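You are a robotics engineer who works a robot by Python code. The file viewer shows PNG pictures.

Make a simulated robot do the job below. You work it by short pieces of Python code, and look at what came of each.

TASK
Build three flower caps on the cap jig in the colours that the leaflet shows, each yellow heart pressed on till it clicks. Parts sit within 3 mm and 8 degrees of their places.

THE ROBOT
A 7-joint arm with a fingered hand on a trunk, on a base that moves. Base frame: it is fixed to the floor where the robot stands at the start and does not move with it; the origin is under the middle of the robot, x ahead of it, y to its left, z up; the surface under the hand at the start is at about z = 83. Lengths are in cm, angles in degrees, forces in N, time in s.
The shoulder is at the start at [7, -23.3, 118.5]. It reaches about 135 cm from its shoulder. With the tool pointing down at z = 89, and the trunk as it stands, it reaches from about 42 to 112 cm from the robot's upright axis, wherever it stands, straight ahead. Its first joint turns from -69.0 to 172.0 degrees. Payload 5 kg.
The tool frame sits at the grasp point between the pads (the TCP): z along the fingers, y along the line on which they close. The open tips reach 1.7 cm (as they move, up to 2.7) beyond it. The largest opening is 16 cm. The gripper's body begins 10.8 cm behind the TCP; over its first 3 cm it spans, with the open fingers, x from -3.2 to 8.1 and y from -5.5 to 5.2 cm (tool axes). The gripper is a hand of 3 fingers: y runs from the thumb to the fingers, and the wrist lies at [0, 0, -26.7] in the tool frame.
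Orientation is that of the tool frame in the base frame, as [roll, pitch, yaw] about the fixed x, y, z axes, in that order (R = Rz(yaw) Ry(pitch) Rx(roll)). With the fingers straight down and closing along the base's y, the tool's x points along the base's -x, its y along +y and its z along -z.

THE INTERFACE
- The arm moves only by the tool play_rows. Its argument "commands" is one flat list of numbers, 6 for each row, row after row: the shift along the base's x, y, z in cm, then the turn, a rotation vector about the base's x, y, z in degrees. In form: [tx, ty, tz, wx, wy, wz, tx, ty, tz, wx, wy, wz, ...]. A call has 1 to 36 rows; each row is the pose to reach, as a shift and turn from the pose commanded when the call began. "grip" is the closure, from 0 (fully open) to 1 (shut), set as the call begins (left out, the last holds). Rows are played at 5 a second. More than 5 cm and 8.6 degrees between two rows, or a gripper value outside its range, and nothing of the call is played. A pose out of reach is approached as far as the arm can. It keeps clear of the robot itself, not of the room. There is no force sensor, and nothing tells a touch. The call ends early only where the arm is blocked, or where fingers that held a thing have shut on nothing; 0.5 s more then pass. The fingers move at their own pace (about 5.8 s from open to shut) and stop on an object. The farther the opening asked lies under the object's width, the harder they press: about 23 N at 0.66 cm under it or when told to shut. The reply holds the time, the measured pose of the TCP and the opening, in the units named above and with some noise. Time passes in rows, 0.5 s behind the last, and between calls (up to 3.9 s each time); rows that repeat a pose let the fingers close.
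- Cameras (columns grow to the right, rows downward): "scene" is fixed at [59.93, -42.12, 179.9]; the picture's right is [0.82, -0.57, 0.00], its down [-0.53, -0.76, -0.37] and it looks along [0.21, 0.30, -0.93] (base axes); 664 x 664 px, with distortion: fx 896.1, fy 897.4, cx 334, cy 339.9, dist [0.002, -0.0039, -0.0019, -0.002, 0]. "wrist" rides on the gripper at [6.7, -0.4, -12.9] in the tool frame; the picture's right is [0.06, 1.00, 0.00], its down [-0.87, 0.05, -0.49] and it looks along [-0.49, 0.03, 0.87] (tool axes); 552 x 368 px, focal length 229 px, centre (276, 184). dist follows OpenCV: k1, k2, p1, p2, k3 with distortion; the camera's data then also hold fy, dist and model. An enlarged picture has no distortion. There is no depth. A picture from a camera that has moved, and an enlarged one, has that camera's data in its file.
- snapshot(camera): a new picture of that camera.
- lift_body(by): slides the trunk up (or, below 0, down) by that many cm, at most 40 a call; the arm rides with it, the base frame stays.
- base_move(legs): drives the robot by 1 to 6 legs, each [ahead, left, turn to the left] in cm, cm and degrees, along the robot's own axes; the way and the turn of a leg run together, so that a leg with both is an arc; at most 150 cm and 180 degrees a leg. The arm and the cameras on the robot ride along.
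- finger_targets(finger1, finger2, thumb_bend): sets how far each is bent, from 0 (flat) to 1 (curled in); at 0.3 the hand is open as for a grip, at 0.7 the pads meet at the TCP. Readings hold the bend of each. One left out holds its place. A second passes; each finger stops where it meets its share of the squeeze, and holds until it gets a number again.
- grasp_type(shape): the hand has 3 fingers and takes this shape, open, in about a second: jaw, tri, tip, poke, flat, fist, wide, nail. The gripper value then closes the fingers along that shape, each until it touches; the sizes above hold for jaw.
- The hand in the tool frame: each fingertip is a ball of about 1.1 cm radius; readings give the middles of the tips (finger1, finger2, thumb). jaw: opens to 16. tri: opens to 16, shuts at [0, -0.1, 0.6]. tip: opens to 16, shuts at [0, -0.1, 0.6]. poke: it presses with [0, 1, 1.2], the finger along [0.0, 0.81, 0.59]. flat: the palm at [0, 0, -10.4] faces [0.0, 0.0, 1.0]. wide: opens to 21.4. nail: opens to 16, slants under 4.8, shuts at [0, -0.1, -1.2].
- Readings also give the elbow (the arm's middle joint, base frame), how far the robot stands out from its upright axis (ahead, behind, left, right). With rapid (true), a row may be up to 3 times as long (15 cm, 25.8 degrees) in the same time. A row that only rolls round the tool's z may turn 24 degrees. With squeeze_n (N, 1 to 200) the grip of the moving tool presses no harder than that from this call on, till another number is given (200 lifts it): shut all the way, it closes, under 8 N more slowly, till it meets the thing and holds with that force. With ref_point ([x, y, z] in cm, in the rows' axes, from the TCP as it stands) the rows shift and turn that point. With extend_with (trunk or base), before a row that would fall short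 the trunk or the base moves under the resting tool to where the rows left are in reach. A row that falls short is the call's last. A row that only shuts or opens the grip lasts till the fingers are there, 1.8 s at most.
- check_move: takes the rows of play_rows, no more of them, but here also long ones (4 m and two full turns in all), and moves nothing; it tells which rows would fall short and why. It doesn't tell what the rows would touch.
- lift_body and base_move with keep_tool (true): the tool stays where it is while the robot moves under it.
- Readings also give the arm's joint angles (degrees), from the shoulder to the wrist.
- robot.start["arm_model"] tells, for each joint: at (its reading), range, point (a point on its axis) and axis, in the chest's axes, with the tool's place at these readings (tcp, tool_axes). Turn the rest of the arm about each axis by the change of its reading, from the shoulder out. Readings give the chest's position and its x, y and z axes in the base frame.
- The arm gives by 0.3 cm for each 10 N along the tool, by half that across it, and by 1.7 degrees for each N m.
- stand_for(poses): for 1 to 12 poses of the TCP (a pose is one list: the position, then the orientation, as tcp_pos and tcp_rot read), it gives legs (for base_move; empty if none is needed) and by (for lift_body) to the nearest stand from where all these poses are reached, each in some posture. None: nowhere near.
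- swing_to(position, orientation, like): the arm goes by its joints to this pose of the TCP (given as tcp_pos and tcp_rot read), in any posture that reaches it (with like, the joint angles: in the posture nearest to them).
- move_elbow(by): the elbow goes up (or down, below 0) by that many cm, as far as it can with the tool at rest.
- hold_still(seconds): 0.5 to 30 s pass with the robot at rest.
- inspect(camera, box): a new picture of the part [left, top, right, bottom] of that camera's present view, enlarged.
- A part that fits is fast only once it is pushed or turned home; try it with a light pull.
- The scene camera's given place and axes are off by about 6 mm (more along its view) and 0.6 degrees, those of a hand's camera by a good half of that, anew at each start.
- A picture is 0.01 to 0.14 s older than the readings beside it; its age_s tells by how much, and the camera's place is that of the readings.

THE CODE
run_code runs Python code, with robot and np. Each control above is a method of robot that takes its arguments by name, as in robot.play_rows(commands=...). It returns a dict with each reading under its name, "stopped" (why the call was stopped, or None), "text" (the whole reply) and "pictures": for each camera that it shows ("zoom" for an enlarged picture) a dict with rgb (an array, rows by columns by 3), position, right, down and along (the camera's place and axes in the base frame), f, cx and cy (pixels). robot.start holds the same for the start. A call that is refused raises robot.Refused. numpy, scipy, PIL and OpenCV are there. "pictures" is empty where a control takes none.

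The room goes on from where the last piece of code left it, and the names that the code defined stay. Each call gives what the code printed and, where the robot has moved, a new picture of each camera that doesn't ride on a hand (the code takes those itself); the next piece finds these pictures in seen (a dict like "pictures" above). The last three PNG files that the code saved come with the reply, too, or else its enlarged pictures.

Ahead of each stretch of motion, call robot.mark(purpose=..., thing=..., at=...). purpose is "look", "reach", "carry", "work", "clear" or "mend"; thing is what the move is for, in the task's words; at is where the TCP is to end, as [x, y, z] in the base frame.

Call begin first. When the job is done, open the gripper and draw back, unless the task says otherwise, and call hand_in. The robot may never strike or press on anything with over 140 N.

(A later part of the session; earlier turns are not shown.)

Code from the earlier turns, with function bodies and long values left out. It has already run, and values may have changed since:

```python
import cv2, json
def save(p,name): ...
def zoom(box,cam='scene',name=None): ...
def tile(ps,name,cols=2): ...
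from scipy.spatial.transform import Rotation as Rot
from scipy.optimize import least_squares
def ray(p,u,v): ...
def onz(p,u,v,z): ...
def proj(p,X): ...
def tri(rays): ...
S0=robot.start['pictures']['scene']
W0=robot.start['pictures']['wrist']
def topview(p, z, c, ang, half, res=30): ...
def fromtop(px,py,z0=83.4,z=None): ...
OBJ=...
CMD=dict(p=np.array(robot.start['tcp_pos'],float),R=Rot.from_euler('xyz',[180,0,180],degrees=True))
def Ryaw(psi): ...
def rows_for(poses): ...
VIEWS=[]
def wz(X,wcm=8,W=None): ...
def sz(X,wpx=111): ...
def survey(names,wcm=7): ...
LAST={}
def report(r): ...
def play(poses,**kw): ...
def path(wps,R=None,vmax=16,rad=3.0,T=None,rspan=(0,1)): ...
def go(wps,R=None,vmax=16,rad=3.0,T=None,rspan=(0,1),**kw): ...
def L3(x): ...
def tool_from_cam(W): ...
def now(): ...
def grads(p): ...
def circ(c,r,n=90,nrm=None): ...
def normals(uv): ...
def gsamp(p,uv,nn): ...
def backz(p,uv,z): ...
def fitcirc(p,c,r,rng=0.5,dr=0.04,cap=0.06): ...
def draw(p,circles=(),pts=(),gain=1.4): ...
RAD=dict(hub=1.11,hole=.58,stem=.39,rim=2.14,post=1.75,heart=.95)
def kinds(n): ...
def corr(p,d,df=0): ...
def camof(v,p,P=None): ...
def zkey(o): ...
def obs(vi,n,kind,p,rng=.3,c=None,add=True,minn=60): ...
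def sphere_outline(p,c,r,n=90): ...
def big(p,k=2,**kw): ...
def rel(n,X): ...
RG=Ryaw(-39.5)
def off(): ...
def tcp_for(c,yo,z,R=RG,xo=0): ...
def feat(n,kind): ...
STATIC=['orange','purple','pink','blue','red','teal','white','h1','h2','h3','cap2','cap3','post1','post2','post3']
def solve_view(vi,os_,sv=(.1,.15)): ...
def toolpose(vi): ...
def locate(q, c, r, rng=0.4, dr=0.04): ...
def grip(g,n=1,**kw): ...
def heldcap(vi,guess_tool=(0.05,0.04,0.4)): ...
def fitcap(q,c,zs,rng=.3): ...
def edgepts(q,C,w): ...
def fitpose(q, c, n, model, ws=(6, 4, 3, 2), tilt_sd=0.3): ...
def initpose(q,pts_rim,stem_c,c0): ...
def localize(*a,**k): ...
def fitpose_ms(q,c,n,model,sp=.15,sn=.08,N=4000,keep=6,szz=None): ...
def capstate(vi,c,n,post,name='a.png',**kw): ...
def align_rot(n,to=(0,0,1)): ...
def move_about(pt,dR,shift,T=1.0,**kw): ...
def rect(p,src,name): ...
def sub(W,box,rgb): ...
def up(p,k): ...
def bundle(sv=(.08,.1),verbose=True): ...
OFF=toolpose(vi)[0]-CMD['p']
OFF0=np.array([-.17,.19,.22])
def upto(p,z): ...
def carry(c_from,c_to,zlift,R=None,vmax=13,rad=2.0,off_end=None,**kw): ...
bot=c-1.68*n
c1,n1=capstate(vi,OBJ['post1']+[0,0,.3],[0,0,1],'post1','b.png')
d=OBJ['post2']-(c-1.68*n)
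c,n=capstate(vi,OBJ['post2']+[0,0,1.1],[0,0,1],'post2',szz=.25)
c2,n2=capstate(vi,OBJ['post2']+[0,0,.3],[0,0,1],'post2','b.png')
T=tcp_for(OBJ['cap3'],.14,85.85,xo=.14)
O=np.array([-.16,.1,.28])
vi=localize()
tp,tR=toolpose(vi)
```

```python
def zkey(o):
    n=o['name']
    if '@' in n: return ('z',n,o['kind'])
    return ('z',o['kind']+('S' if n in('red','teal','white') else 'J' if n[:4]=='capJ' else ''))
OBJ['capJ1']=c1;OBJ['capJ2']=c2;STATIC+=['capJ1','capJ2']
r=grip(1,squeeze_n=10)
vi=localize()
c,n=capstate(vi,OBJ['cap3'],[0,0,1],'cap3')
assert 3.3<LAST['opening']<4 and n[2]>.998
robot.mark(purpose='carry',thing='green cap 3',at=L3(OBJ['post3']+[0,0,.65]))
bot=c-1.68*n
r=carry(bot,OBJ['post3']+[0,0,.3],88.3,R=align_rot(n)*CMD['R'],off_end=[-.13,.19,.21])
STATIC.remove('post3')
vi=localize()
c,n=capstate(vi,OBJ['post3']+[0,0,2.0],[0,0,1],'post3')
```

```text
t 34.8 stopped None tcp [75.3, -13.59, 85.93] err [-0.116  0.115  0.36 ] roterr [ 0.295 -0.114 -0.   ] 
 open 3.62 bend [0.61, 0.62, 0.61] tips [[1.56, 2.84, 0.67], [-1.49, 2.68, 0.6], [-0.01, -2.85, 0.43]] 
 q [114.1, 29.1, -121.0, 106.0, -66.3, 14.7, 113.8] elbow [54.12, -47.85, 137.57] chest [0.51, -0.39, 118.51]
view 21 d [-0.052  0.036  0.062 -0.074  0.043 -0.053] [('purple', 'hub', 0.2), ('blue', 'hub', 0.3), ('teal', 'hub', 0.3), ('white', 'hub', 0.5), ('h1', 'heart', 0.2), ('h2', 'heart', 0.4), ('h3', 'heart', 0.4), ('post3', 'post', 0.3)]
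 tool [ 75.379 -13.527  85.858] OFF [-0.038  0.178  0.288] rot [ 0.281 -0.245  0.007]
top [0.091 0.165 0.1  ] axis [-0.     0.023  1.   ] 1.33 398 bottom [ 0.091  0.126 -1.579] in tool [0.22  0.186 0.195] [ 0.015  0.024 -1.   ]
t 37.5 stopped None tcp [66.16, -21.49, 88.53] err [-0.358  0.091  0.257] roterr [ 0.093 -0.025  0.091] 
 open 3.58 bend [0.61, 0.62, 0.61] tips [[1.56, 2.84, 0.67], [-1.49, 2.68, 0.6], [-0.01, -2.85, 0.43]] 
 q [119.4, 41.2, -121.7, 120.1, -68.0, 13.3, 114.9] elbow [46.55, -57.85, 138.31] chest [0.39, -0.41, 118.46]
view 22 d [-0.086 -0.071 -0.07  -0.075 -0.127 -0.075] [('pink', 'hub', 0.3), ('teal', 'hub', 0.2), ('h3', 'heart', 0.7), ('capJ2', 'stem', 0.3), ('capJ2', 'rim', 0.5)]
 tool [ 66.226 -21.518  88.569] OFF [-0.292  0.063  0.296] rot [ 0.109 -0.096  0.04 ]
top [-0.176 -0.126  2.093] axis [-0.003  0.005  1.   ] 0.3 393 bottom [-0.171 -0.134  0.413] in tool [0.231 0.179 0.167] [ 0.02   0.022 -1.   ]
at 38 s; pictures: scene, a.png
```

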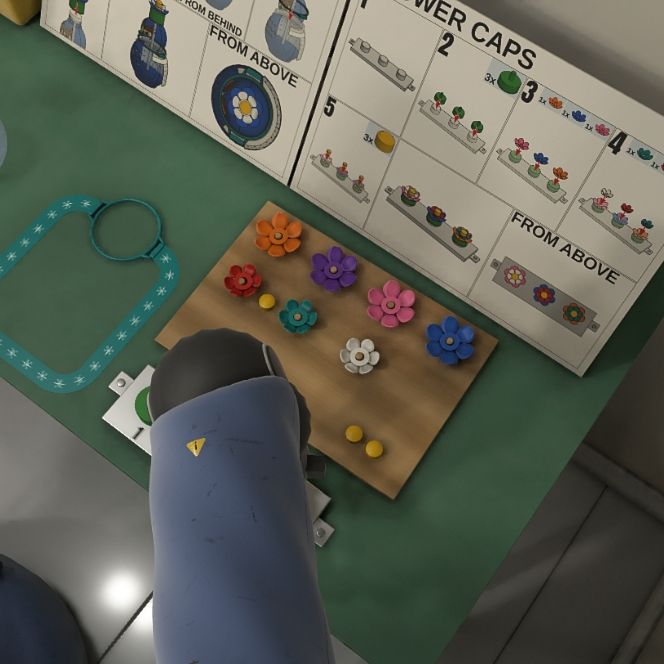

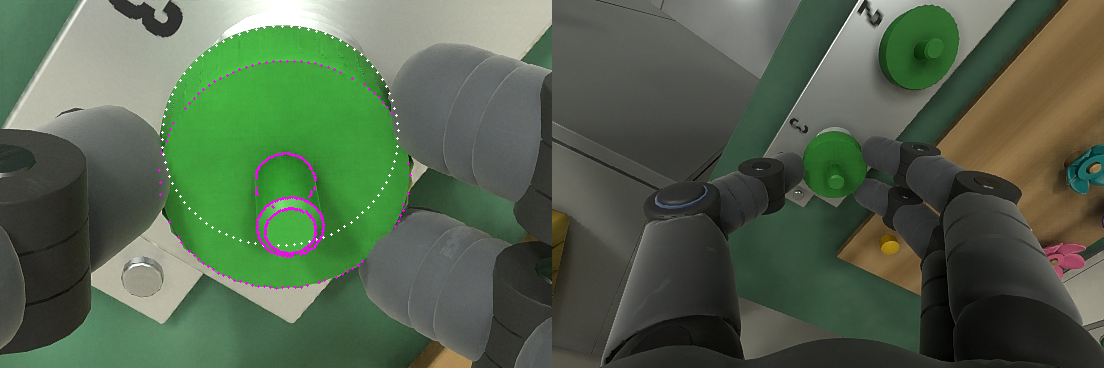

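```python
d=OBJ['post3']+[0,0,.06]-(c-1.68*n)
r=go([CMD['p']+d*[.9,.9,1]],T=.6)
vi=localize()
c,n=capstate(vi,OBJ['post3']+[0,0,1.74],[0,0,1],'post3')
```

```text
t 38.5 stopped None tcp [66.42, -21.21, 88.3] err [-0.252  0.251  0.381] roterr [ 0.029 -0.102  0.091] 
 open 3.58 bend [0.61, 0.62, 0.61] tips [[1.56, 2.84, 0.67], [-1.49, 2.68, 0.6], [-0.01, -2.85, 0.43]] 
 q [119.0, 40.9, -121.7, 119.7, -67.9, 13.1, 114.9] elbow [46.87, -57.42, 138.5] chest [0.39, -0.41, 118.46]
view 23 d [-0.037  0.005 -0.037 -0.05  -0.01   0.063] [('teal', 'hub', 0.2), ('h3', 'heart', 0.7), ('capJ2', 'stem', 0.3), ('capJ2', 'rim', 0.5)]
 tool [ 66.535 -21.27   88.264] OFF [-0.137  0.191  0.345] rot [ 0.099 -0.161  0.028]
top [0.142 0.128 1.786] axis [-0.008  0.001  1.   ] 0.47 397 bottom [0.156 0.127 0.106] in tool [0.229 0.189 0.169] [ 0.021  0.016 -1.   ]
at 39 s; pictures: scene, a.png
```

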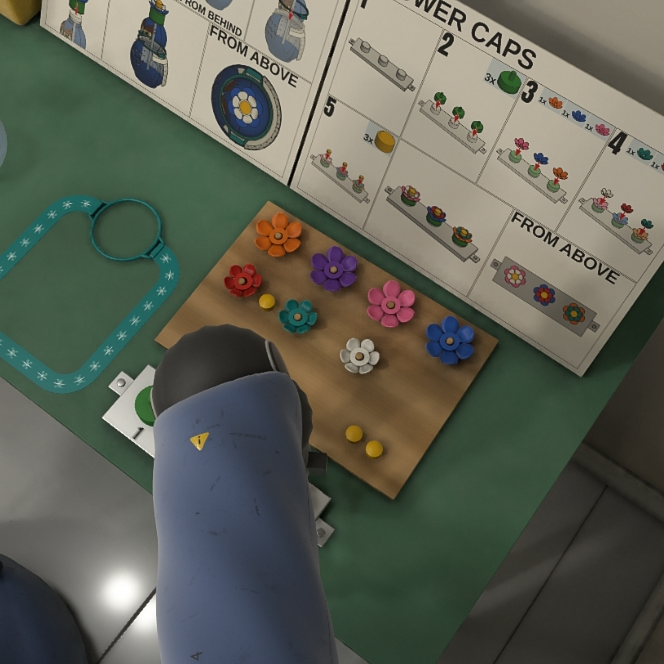

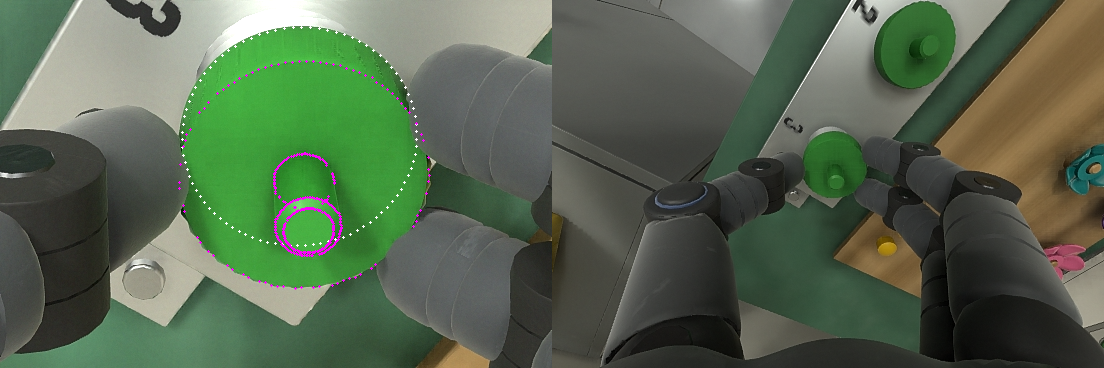

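```python
r=go([CMD['p']+[-.148,-.125,-.1]],T=.8)
vi=localize()
c,n=capstate(vi,OBJ['post3']+[0,0,1.65],[0,0,1],'post3')
```

```text
t 39.8 stopped None tcp [66.41, -21.39, 88.28] err [-0.114  0.196  0.461] roterr [ 0.106 -0.166  0.09 ] 
 open 3.58 bend [0.61, 0.62, 0.61] tips [[1.56, 2.84, 0.67], [-1.49, 2.68, 0.6], [-0.01, -2.85, 0.43]] 
 q [119.0, 41.1, -121.7, 119.9, -68.0, 12.9, 114.8] elbow [46.82, -57.87, 138.28] chest [0.39, -0.42, 118.46]
view 24 d [-0.036  0.04  -0.044 -0.073 -0.003 -0.019] [('pink', 'hub', 0.4), ('h3', 'heart', 0.7), ('capJ2', 'stem', 0.4), ('capJ2', 'rim', 0.4)]
 tool [ 66.364 -21.483  88.205] OFF [-0.16   0.103  0.385] rot [ 0.106 -0.144  0.038]
top [-0.027 -0.09   1.711] axis [-0.005  0.002  1.   ] 0.29 378 bottom [-0.019 -0.093  0.031] in tool [0.224 0.187 0.185] [ 0.019  0.019 -1.   ]
at 40 s; pictures: scene, a.png
```

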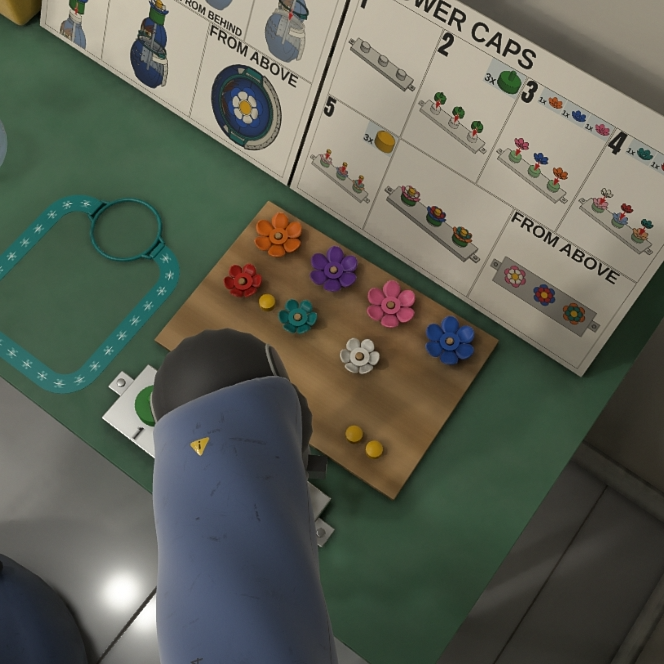

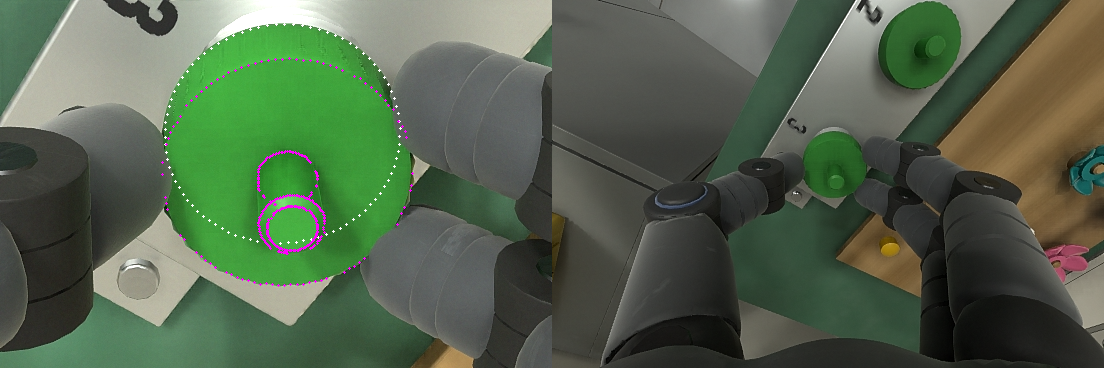

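```python
r=go([CMD['p']+[0,.04,-.1],CMD['p']+[0,.04,-.75]],T=1.0)
vi=localize()
c,n=capstate(vi,OBJ['post3']+[0,0,1.1],[0,0,1],'post3',szz=.25)
```

```text
t 41.1 stopped None tcp [66.23, -21.35, 87.45] err [-0.294  0.196  0.381] roterr [ 0.17  -0.088  0.09 ] 
 open 3.56 bend [0.61, 0.62, 0.61] tips [[1.56, 2.84, 0.67], [-1.49, 2.68, 0.6], [-0.01, -2.85, 0.43]] 
 q [118.3, 41.1, -121.8, 120.0, -67.6, 12.2, 114.9] elbow [47.02, -57.84, 137.68] chest [0.39, -0.41, 118.46]
view 25 d [-0.056  0.064 -0.059 -0.094 -0.077  0.019] [('pink', 'hub', 0.3), ('h3', 'heart', 0.6), ('capJ2', 'stem', 0.4), ('capJ2', 'rim', 0.5)]
 tool [ 66.323 -21.435  87.337] OFF [-0.201  0.111  0.268] rot [ 0.124 -0.14   0.031]
top [-0.075 -0.042  0.855] axis [-0.002 -0.002  1.   ] 0.17 375 bottom [-0.072 -0.039 -0.825] in tool [0.229 0.181 0.174] [ 0.015  0.018 -1.   ]
at 41 s; pictures: scene, a.png
```

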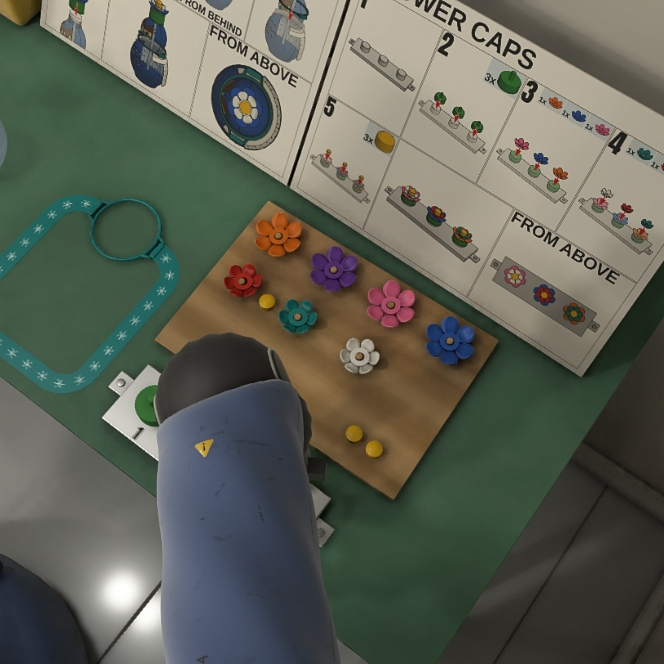

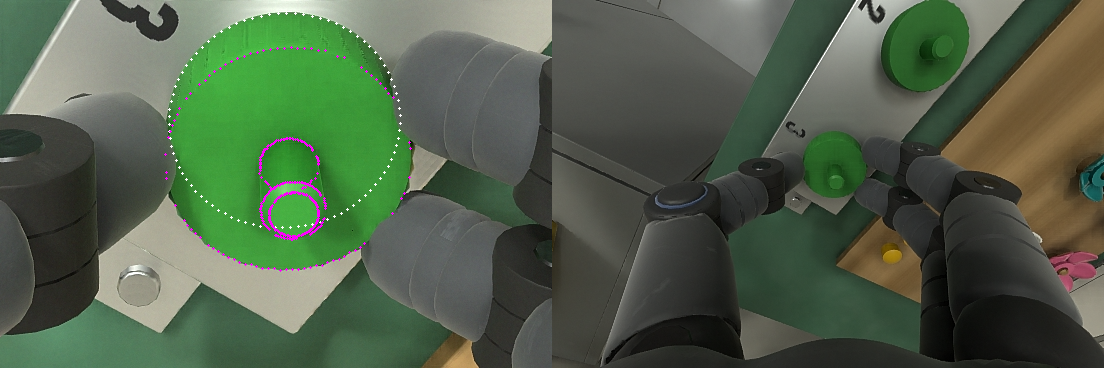

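```python
r=go([CMD['p']+[.03,.02,-.54]],vmax=2)
robot.mark(purpose='clear',thing='green cap 3',at=L3(CMD['p']+OFF))
r=grip(.706)
vi=localize()
c3,n3=capstate(vi,OBJ['post3']+[0,0,.3],[0,0,1],'post3','b.png')
OBJ['capJ3']=c3;STATIC+=['capJ3']
U=np.array([np.cos(np.radians(19.1)),np.sin(np.radians(19.1)),0])
s=camof('s',S0);w=camof(0,W0)
for a,b in [((245,107),(288,241)),((287,185),(241,218)),((385,141),(189,297))]:
    X,e=tri([ray(s,*a),ray(w,*b)]);print('leaflet u',X@U,'z',X[2],e[0])
print([ (k,round(OBJ[k]@U,2)) for k in ('orange','pink','blue')])
JANG=np.degrees(np.arctan2(*(OBJ['post1']-OBJ['post3'])[1::-1]));print('jig axis',JANG)
ims=[]
for k in ('orange','pink','blue','red','teal','white'):
    p=camof('s',sz(OBJ[k]));f=fitcirc(p,OBJ[k],RAD['hub'],.3,.01);print(k,f['c']-OBJ[k],f['n']);ims.append(draw(p,pts=f['E'])[130:530,130:530])
    if k=='red': OBJ[k]=f['c']
tile(ims,'a.png',3)
```

```text
t 41.9 stopped None tcp [66.32, -21.43, 86.9] err [-0.234  0.096  0.371] roterr [ 0.093 -0.025  0.091] 
 open 3.51 bend [0.62, 0.62, 0.61] tips [[1.56, 2.84, 0.67], [-1.49, 2.68, 0.6], [-0.06, -2.97, 0.52]] 
 q [117.8, 41.1, -121.9, 119.8, -67.5, 11.8, 114.8] elbow [47.39, -57.8, 137.12] chest [0.4, -0.4, 118.46]
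t 43.2 stopped None tcp [66.48, -21.45, 86.81] err [-0.074  0.076  0.281] roterr [ 0.029 -0.102  0.091] 
 open 4.67 bend [0.59, 0.58, 0.58] tips [[1.5, 3.29, 0.54], [-1.49, 3.42, 0.58], [-0.03, -3.56, 0.46]] 
 q [117.7, 41.0, -121.9, 119.7, -67.5, 11.8, 114.7] elbow [47.23, -58.15, 137.23] chest [0.39, -0.41, 118.46]
view 26 d [-0.051 -0.046  0.026  0.006 -0.054 -0.052] [('pink', 'hub', 0.3), ('h3', 'heart', 0.7), ('capJ2', 'stem', 0.3), ('capJ2', 'rim', 0.5)]
 tool [ 66.482 -21.415  86.826] OFF [-0.073  0.111  0.296] rot [ 0.123 -0.095  0.039]
top [-0.057 -0.064  0.359] axis [-0.003  0.003  1.   ] 0.24 390 bottom [-0.053 -0.07  -1.321] in tool [0.311 0.06  0.157] [ 0.019  0.021 -1.   ]
leaflet u 90.85595439900669 z 89.16951212848907 0.07362146148336489
leaflet u 87.8182833673775 z 83.44789393932777 0.04778808811937128
leaflet u 93.827118354685 z 94.54757712232231 0.08564681159944378
[('orange', np.float64(80.68)), ('pink', np.float64(81.31)), ('blue', np.float64(81.62))]
jig axis 109.11984505904564
orange [-0.    -0.002  0.   ] 118
pink [0.001 0.005 0.   ] 120
blue [0.002 0.009 0.   ] 113
red [0.184 0.091 0.   ] 117
teal [-0.001 -0.006  0.   ] 118
white [-0.003 -0.001  0.   ] 120
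at 43 s; pictures: scene, b.png, a.png
```

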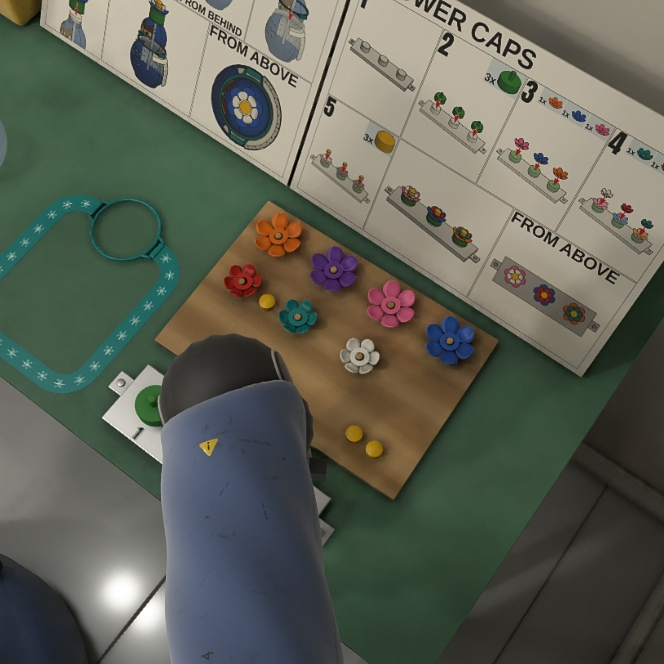

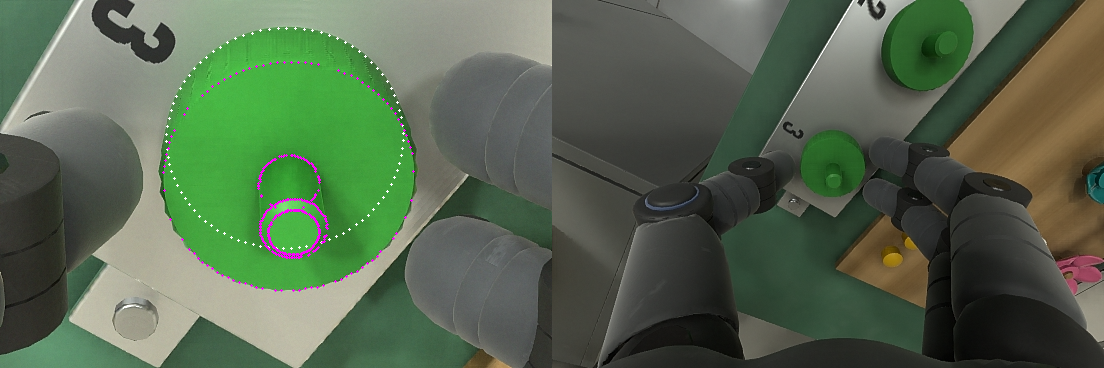

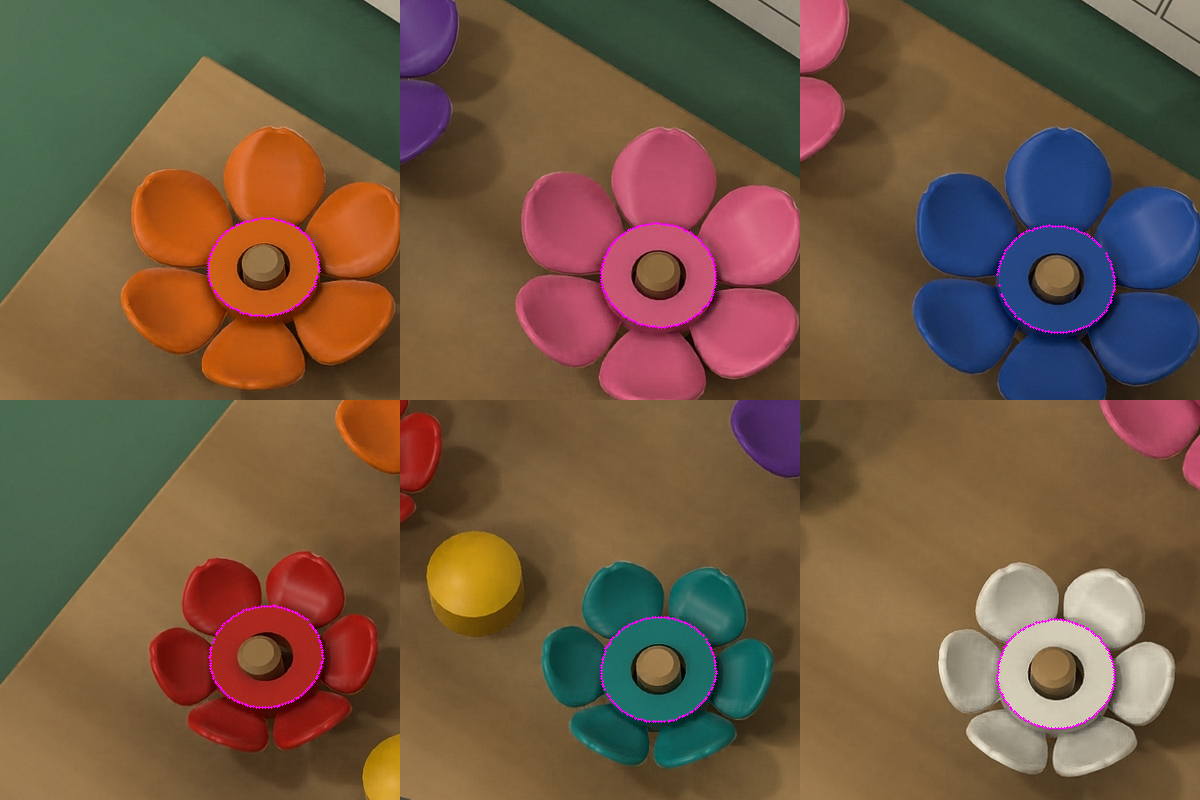

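```python
STATIC.append('red')
SMALL=('red','teal','white')
def ring(c,n,r,h,ang):
    n=np.asarray(n,float)/np.linalg.norm(n);e1=np.array([1.,0,0]);e1=e1-n*(e1@n);e1/=np.linalg.norm(e1);e2=np.cross(n,e1);a=np.radians(ang)
    return np.asarray(c)+h*n+r*(np.cos(a)[:,None]*e1+np.sin(a)[:,None]*e2)
def samp(q,X):
    uv=(proj(q,X)-.5).astype(np.float32);im=cv2.GaussianBlur(np.asarray(q['rgb']).astype(np.float32),(0,0),1)
    return cv2.remap(im,uv[None,:,0],uv[None,:,1],cv2.INTER_LINEAR)[0]
def yawof(q,c,n,small):
    ang=np.arange(0,360,1.);ch=lambda x:x/(x.sum(-1,keepdims=True)+1e-6)
    ref=np.median(ch(samp(q,ring(c,n,1.0,0,ang))),0);out=[]
    for r,h in ([(1.8,.08),(1.92,.22)] if small else [(2.45,.05),(2.65,.22)]):
        m=np.linalg.norm(ch(samp(q,ring(c,n,r,h,ang)))-ref,axis=1)<.07
        z=(m*np.exp(6j*np.radians(ang))).mean();out.append(z)
    z=sum(out);return np.degrees(np.angle(z))/6%60,abs(z)/2
def tipsof(c,n,yaw,small): return ring(c,n,2.15 if small else 2.95,.53 if small else .48,yaw+np.arange(6)*60.)
YAW={}
for k in ('orange','pink','blue','red','teal','white'):
    YAW[k],s=yawof(camof('s',sz(OBJ[k])),OBJ[k],[0,0,1],k in SMALL);print(k,YAW[k],s)
Rp=Ryaw(YAW['pink']-90)
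T=tcp_for(OBJ['pink'],.3,86.25,Rp,xo=.08)
robot.mark(purpose='reach',thing='pink large petals',at=L3(T))
O=np.array([-.10,.19,.28])
r=go([upto(CMD['p'],91.7),upto(T-O,90.5),T-O],Rp,vmax=15,rad=2.2,rspan=(.2,.8),grip=.606)
vi=localize();tp,tR=toolpose(vi);print('in tool',tR.inv().apply(OBJ['pink']-tp))
tile([big(wz(OBJ['pink'],7),gain=1.6),big(VIEWS[vi]['W'],gain=1.)],'a.png',1)
```

```text
orange 51.01386860292338 0.21121313008615059
pink 51.41772483025907 0.2047588803711005
blue 51.132127676414335 0.23176095518765336
red 50.07468471937951 0.013115840154682453
teal 20.98339802433127 0.10298069795389261
white 21.336882294249065 0.10080716269868756
t 46.9 stopped None tcp [89.05, -10.13, 86.11] err [-0.31  -0.026  0.14 ] roterr [-0.063 -0.078 -0.318] 
 open 6.23 bend [0.54, 0.55, 0.54] tips [[1.55, 4.18, 0.61], [-1.48, 4.06, 0.57], [0.01, -4.27, 0.51]] 
 q [111.0, 18.4, -123.0, 82.2, -66.6, 22.7, 101.6] elbow [58.67, -38.21, 135.93] chest [0.73, -0.31, 118.4]
view 27 d [ 0.036  0.174  0.031  0.067  0.109 -0.003] [('purple', 'hub', 0.3), ('pink', 'hub', 0.3), ('blue', 'hub', 0.3), ('white', 'hub', 0.3), ('h2', 'heart', 0.2), ('h3', 'heart', 0.2)]
 tool [ 89.288 -10.073  86.113] OFF [-0.072  0.031  0.143] rot [ 0.054 -0.178 -0.235]
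in tool [0.204 0.404 0.691]
at 47 s; pictures: scene, a.png
```

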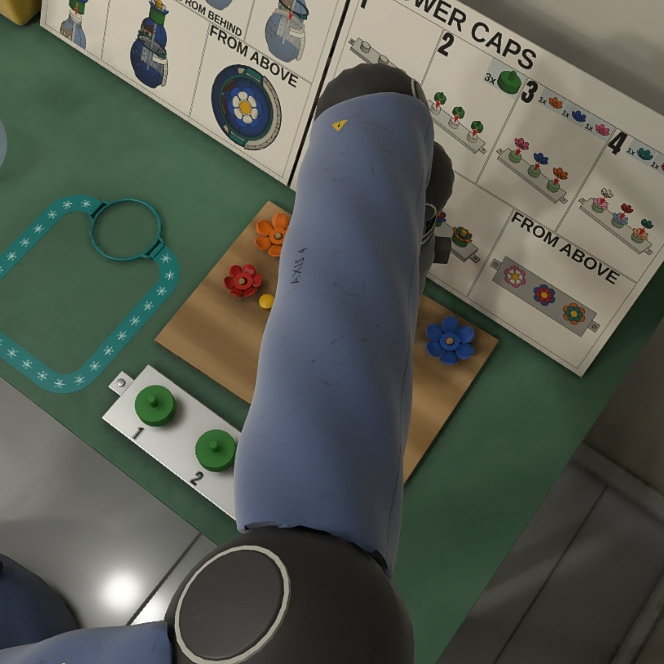

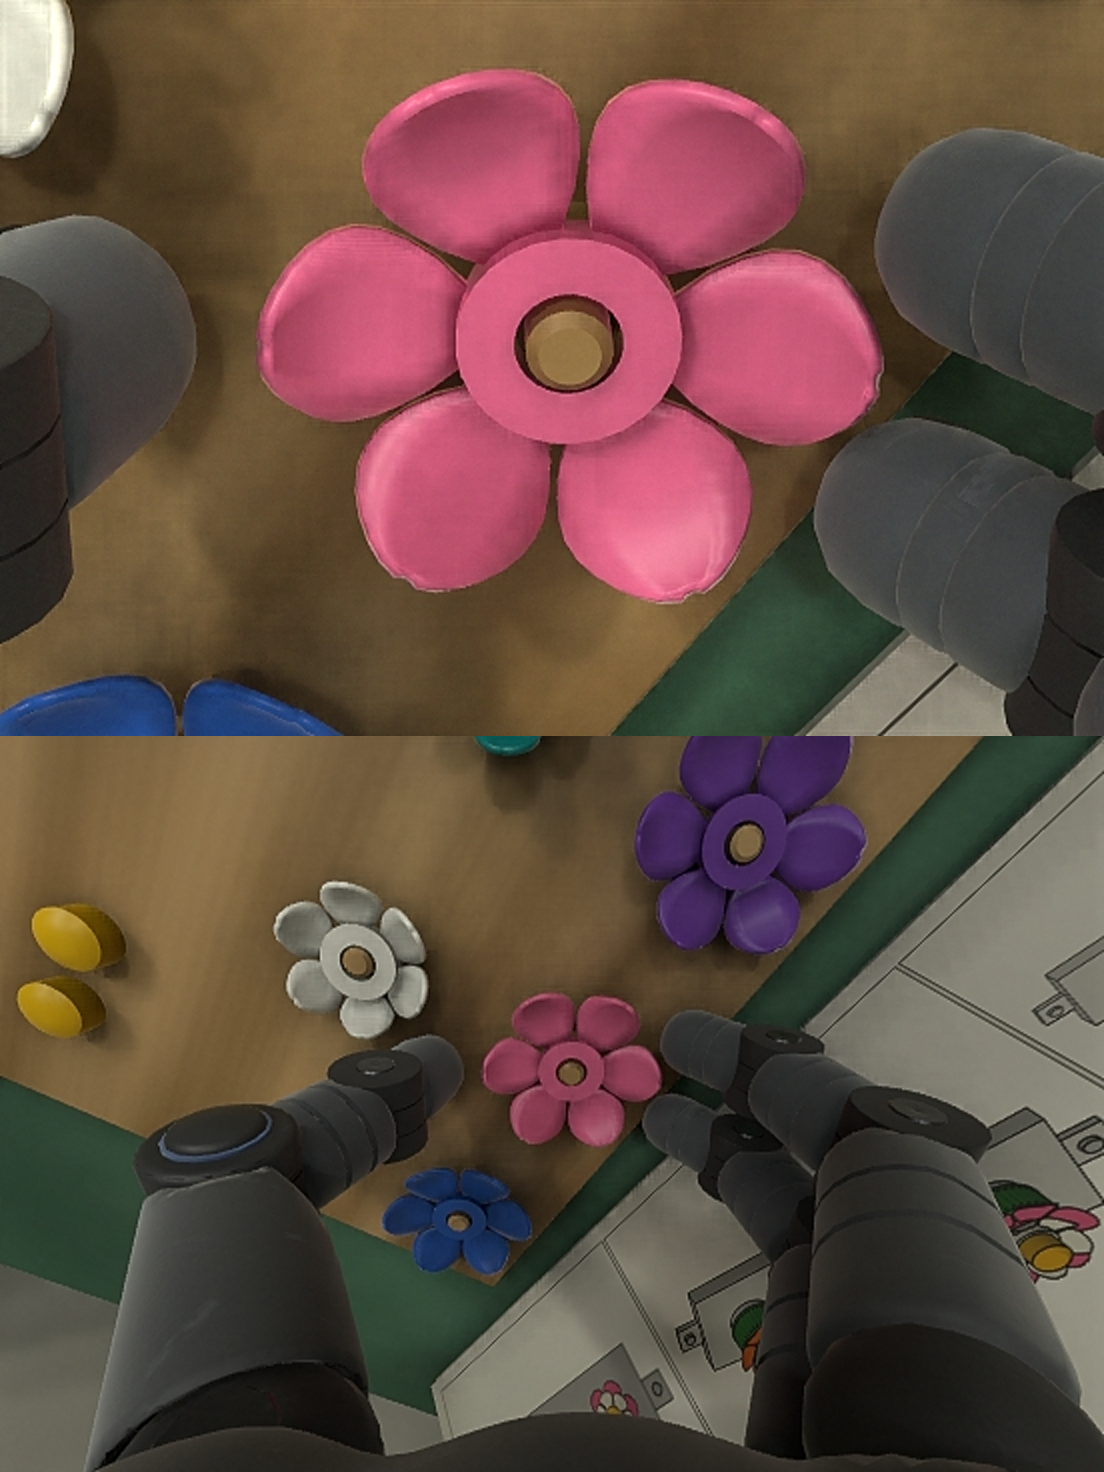

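```python
STATIC.remove('pink')
PETM=[(0,RAD['hub']),(0,.531)]
def petstate(vi,c,n,small,ref,name='a.png',**kw):
    q=camof(vi,wz(c,3));q2=camof(vi,wz(c,7))
    kw.setdefault('sn',.04)
    c,n,E=fitpose_ms(q,c,n,PETM,**kw);tp,tR=toolpose(vi)
    y,s=yawof(q2,c,n,small)
    print('hub-ref',c-ref,'axis',n,round(np.degrees(np.arccos(n[2])),2),len(E),'yaw',round(y,1),round(s,2),'in tool',tR.inv().apply(c-tp),tR.inv().apply(n))
    tile([draw(q,pts=E,gain=1.6),draw(q2,circles=[tipsof(c,n,y,small)],gain=1.6)],name)
    return c,n,y
r=go([CMD['p']+[-.03,.07,.08]],T=.6,grip=1,squeeze_n=5)
vi=localize()
c,n,y=petstate(vi,OBJ['pink'],[0,0,1],False,OBJ['pink'])
```

```text
t 48.5 stopped None tcp [89.07, -10.06, 86.09] err [-0.26  -0.026  0.04 ] roterr [-0.047 -0.219 -0.318] 
 open 4.67 bend [0.57, 0.59, 0.59] tips [[1.51, 3.62, 0.52], [-1.51, 3.44, 0.62], [0.06, -3.52, 0.49]] 
 q [111.0, 18.5, -123.0, 82.3, -66.6, 22.7, 101.6] elbow [58.19, -38.31, 136.14] chest [0.71, -0.32, 118.4]
view 28 d [-0.034  0.112  0.069 -0.013 -0.026 -0.102] [('purple', 'hub', 0.3), ('blue', 'hub', 0.3), ('white', 'hub', 0.3), ('h2', 'heart', 0.2), ('h3', 'heart', 0.2)]
 tool [ 89.264 -10.121  86.213] OFF [-0.067 -0.087  0.163] rot [ 0.097 -0.25  -0.252]
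hub-ref [-0.036 -0.071  0.086] axis [0.047 0.001 0.999] 2.69 237 yaw 51.0 0.23 in tool [0.2   0.379 0.706] [-0.038  0.034 -0.999]
at 49 s; pictures: scene, a.png
```

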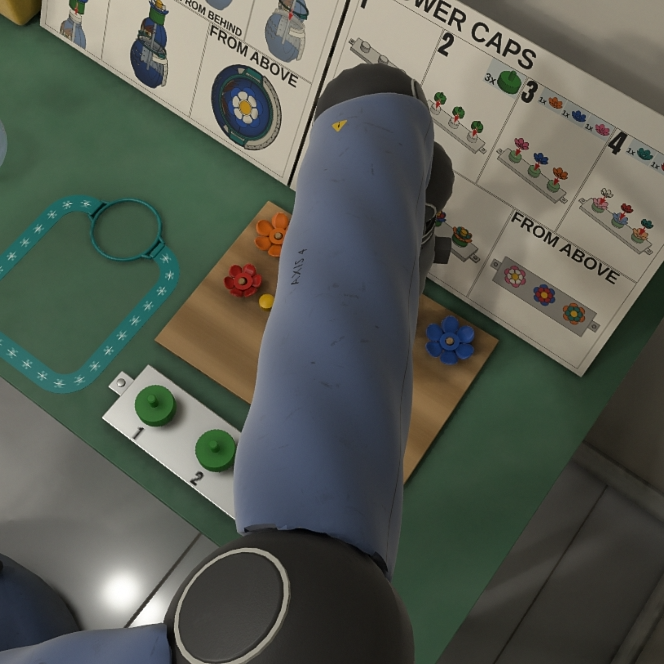

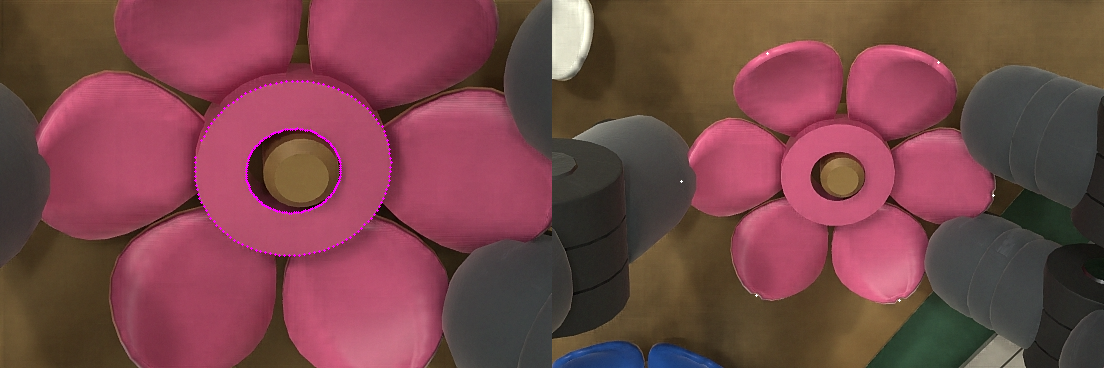

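```python
PH=np.linspace(-2.2,2.2,36)
def petcurves(sh,small):
    c0=1.6 if small else 2.0;K=np.cos(np.outer(PH,np.arange(6)))
    rho=K@sh[:6];z=K[:,:4]@sh[6:10]
    P=np.stack([c0+rho*np.cos(PH),rho*np.sin(PH),z],1)
    return [Rot.from_euler('z',60*k,degrees=True).apply(P) for k in range(6)]
def poseR(x): # x: c(3), nx, ny, yaw deg
    n=np.array([x[3],x[4],1.]);n/=np.linalg.norm(n);return align_rot(np.array([0,0,1.]),n)*Rot.from_euler('z',x[5],degrees=True)
def match(q,curves,w,thr=.012):
    E=[];N=[];OK=[]
    for C in curves:
        uv=proj(q,C);tg=np.gradient(uv,axis=0);tg/=np.linalg.norm(tg,axis=1)[:,None];nn=np.stack([tg[:,1],-tg[:,0]],1);o=np.arange(-w,w+.01,.2)
        G=gsamp(q,uv[:,None]+o[None,:,None]*nn[:,None],nn[:,None]);k=G.argmax(1)
        H_,W_=q['rgb'].shape[:2]
        OK.append((k>0)&(k<len(o)-1)&(G.max(1)>thr)&(uv[:,0]>w)&(uv[:,0]<W_-w)&(uv[:,1]>w)&(uv[:,1]<H_-w));E.append(uv+o[k][:,None]*nn);N.append(nn)
    return np.concatenate(E),np.concatenate(N),np.concatenate(OK)
SH={False:np.array([.92,.03,0,0,0,0,-.15,.6,0,0]),True:np.array([.68,-.03,-.1,0,0,0,-.05,.56,0,0])}
def fitshape(small,data):
    sh=SH[small].copy()
    for w in (9,7,5,4,3,2.5):
        M=[match(q,[poseR(x).apply(C)+x[:3] for C in petcurves(sh,small)],w) for q,x in data]
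        def res(s):
            P=np.concatenate(petcurves(s,small))
            return np.concatenate([((proj(q,poseR(x).apply(P)+x[:3])-E)*N).sum(1)[ok] for (q,x),(E,N,ok) in zip(data,M)]+[(s-SH[small])*3])
        s=least_squares(res,sh,loss='cauchy',f_scale=1.5);sh=s.x
    print(sh,np.median(np.abs(s.fun)));SH[small]=sh
    return [draw(q,[poseR(x).apply(C)+x[:3] for C in petcurves(sh,small)])[:368,:552] for q,x in data]
def D(v,k): return camof(v,VIEWS[v]['z'][k]),np.r_[OBJ[k],0,0,YAW[k]]
ims=fitshape(False,[D(27,'pink'),D(27,'blue'),D(1,'pink')])+fitshape(True,[D(27,'white'),D(20,'teal'),D(1,'teal')])
tile(ims,'b.png',3)
def fitpet(q,x,small,ws=(7,5,3,2)):
    base=petcurves(SH[small],small)+[circ([0,0,0],RAD['hub'],90),circ([0,0,0],.531,60)];P=np.concatenate(base);x=np.array(x,float);grads(q)
    for w in ws:
        E,N,ok=match(q,[poseR(x).apply(C)+x[:3] for C in base],w)
        s=least_squares(lambda x:((proj(q,poseR(x).apply(P)+x[:3])-E)*N).sum(1)[ok],x,loss='cauchy',f_scale=.8,x_scale=[1,1,1,.3,.3,20]);x=s.x
    return x,E[ok][np.abs(s.fun)<1.2]
def petstate(vi,c,n,y,small,ref,name='a.png',**kw):
    q=camof(vi,wz(c,5 if small else 6.5));kw.setdefault('sn',.03);grads(q)
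    c,n0,E=fitpose_ms(q,c,n,PETM,keep=3,**kw);tp,tR=toolpose(vi)
    x,E=max([fitpet(q,np.r_[c,m[0]/m[2],m[1]/m[2],y+dy],small) for dy in (-4,0,4) for m in (n0,n)],key=lambda r:len(r[1]))
    c=x[:3];n=poseR(x).apply([0,0,1]);y=x[5]
    print('hub-ref',c-ref,'axis',n,round(np.degrees(np.arccos(n[2])),2),len(E),'yaw',round(y,1),'in tool',tR.inv().apply(c-tp),tR.inv().apply(n))
    tile([draw(q,pts=E,gain=1.6),VIEWS[vi]['W']],name)
    return c,n,y
print(fitpet(*D(27,'pink'),False)[0]-D(27,'pink')[1],fitpet(*D(27,'white'),True)[0]-D(27,'white')[1])
c,n,y=petstate(vi,OBJ['pink'],[0,0,1],YAW['pink'],False,OBJ['pink'])
```

```text
[ 1.107 -0.164  0.116 -0.116  0.05  -0.008 -0.057  0.365  0.117  0.017] 0.7499543230599592
[ 0.769 -0.071 -0.036 -0.059  0.035 -0.005 -0.003  0.297  0.187 -0.032] 0.6880154095621098
[ 0.011 -0.003 -0.024 -0.004  0.002 -0.084] [-0.002  0.011  0.027  0.001 -0.003 -0.001]
hub-ref [-0.026 -0.076  0.06 ] axis [0.042 0.005 0.999] 2.43 297 yaw 51.3 in tool [0.188 0.38  0.732] [-0.032  0.034 -0.999]
at 49 s; pictures: b.png, a.png
```

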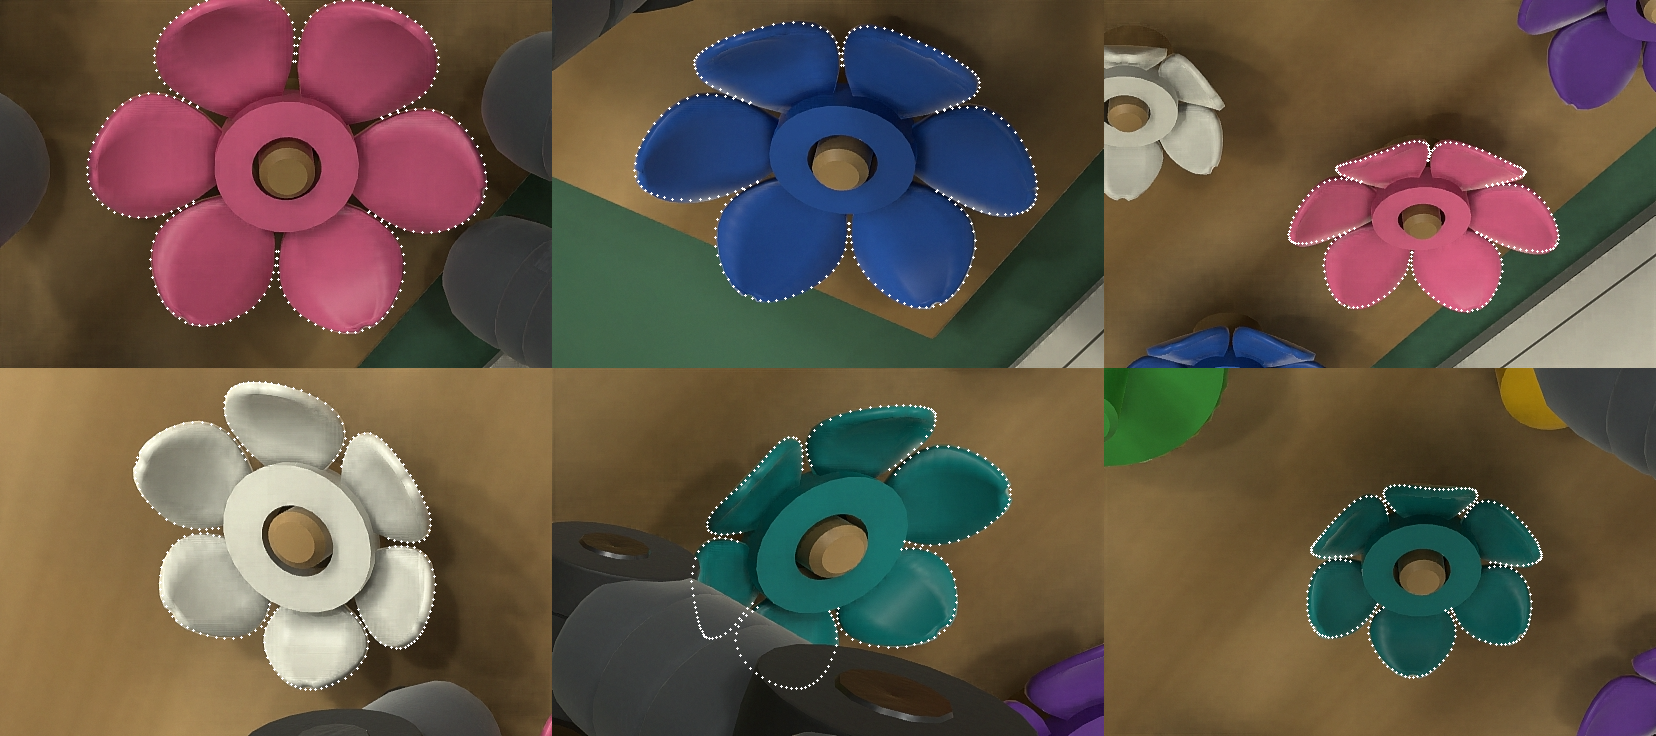

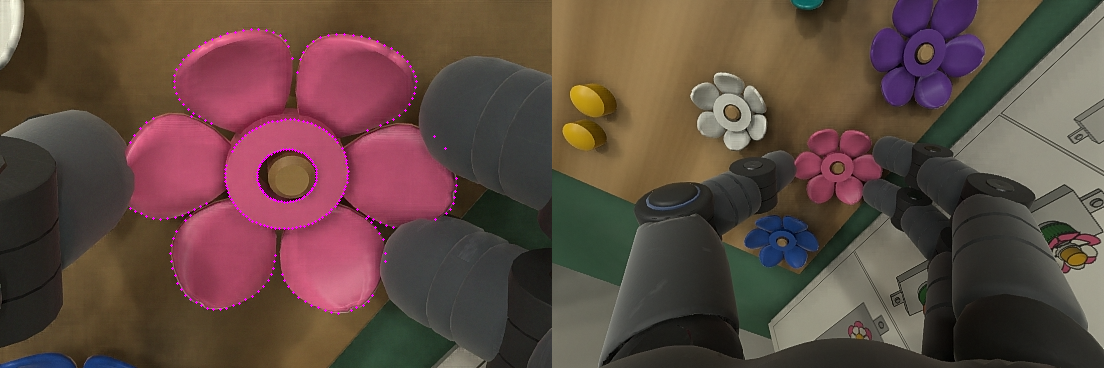

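```python
robot.mark(purpose='carry',thing='pink large petals',at=L3(OBJ['capJ1']+[0,0,1.3]))
r=go([CMD['p']+[0,.05,2.0]],vmax=4)
vi=localize()
c,n,y=petstate(vi,c+[0,.05,2],n,y,False,OBJ['pink'])
```

```text
t 49.6 stopped None tcp [89.02, -9.82, 88.39] err [-0.31   0.164  0.34 ] roterr [-0.047 -0.219 -0.318] 
 open 4.67 bend [0.57, 0.59, 0.59] tips [[1.51, 3.62, 0.52], [-1.51, 3.28, 0.54], [0.06, -3.52, 0.49]] 
 q [112.2, 18.5, -122.3, 82.2, -67.9, 23.7, 101.3] elbow [57.97, -38.28, 136.99] chest [0.7, -0.31, 118.4]
view 29 d [ 0.115  0.052  0.009  0.04   0.014 -0.027] [('purple', 'hub', 0.3), ('blue', 'hub', 0.3), ('white', 'hub', 0.3), ('h2', 'heart', 0.2), ('h3', 'heart', 0.2)]
 tool [89.265 -9.901 88.366] OFF [-0.065  0.083  0.316] rot [ 0.109 -0.262 -0.263]
hub-ref [-0.011  0.133  2.173] axis [0.035 0.006 0.999] 2.04 290 yaw 51.4 in tool [0.171 0.38  0.772] [-0.026  0.031 -0.999]
at 50 s; pictures: scene, a.png
```

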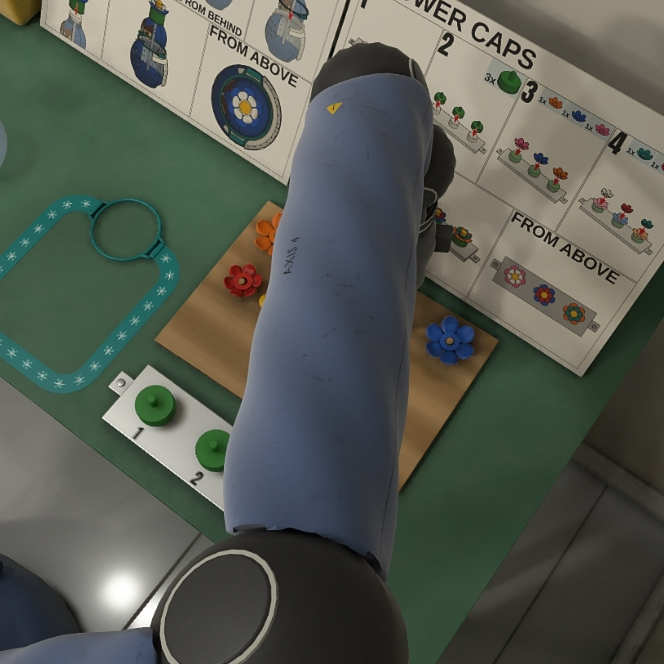

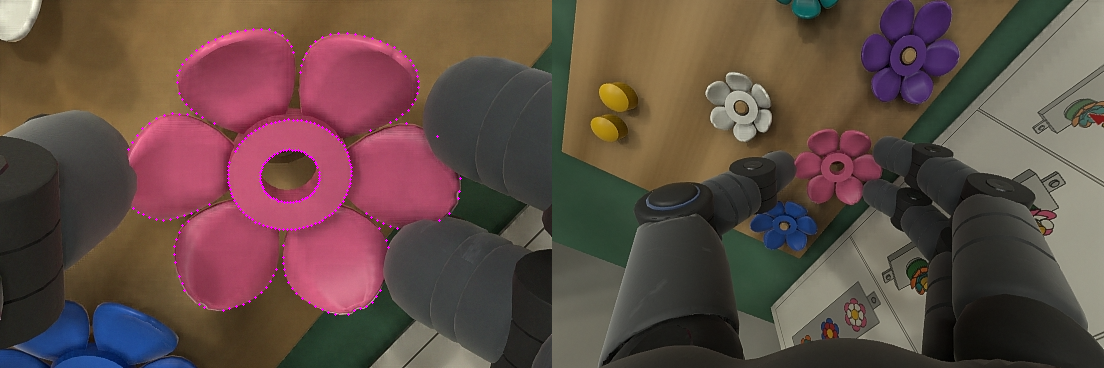

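```python
q=camof(vi,wz(c,3));grads(q)
hs=np.arange(.3,.9,.02);sc=[]
for h in hs:
    uv=proj(q,circ(c-h*n,.531,90,n));sc.append(np.minimum(gsamp(q,uv[None],normals(uv)[None]),.06).mean())
HT=hs[int(np.argmax(sc))];print('hub thickness',HT)
def stemtop(k): return OBJ['capJ%d'%k]+[0,0,1.737]
def level_R(n,y,ygoal): return Rot.from_euler('z',(ygoal-y+30)%60-30,degrees=True)*align_rot(n)*CMD['R']
YL=JANG%60;YS=(JANG+30)%60
OFF0=np.array([-.17,.17,.26])
r=carry(c-HT*n,stemtop(1)+[0,0,.4],89.9,R=level_R(n,y,YL),vmax=14)
vi=localize()
c,n,y=petstate(vi,stemtop(1)+[0,0,.4+HT],[0,0,1],YL,False,stemtop(1)+[0,0,HT])
```

```text
hub thickness 0.48000000000000015
t 53.6 stopped None tcp [60.43, -5.23, 90.17] err [-0.303  0.347  0.412] roterr [-0.068  0.269 -0.025] 
 open 4.67 bend [0.57, 0.59, 0.59] tips [[1.51, 3.62, 0.52], [-1.51, 3.28, 0.54], [0.06, -3.52, 0.49]] 
 q [117.3, 26.3, -113.1, 125.0, -67.9, 12.1, 137.3] elbow [54.02, -44.98, 141.04] chest [0.48, -0.31, 118.37]
view 30 d [ 0.101 -0.055 -0.203  0.084 -0.091 -0.055] [('blue', 'hub', 0.5), ('white', 'hub', 0.5), ('h2', 'heart', 0.7), ('h3', 'heart', 0.8), ('capJ2', 'stem', 0.4), ('capJ2', 'rim', 0.5), ('capJ3', 'stem', 0.5), ('capJ3', 'rim', 0.5)]
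 tool [60.5   -5.305 90.147] OFF [-0.233  0.273  0.388] rot [-0.075  0.256 -0.06 ]
hub-ref [-0.067  0.1    0.512] axis [ 0.01  -0.001  1.   ] 0.56 306 yaw 49.3 in tool [0.167 0.382 0.786] [-0.029  0.028 -0.999]
at 54 s; pictures: scene, a.png
```

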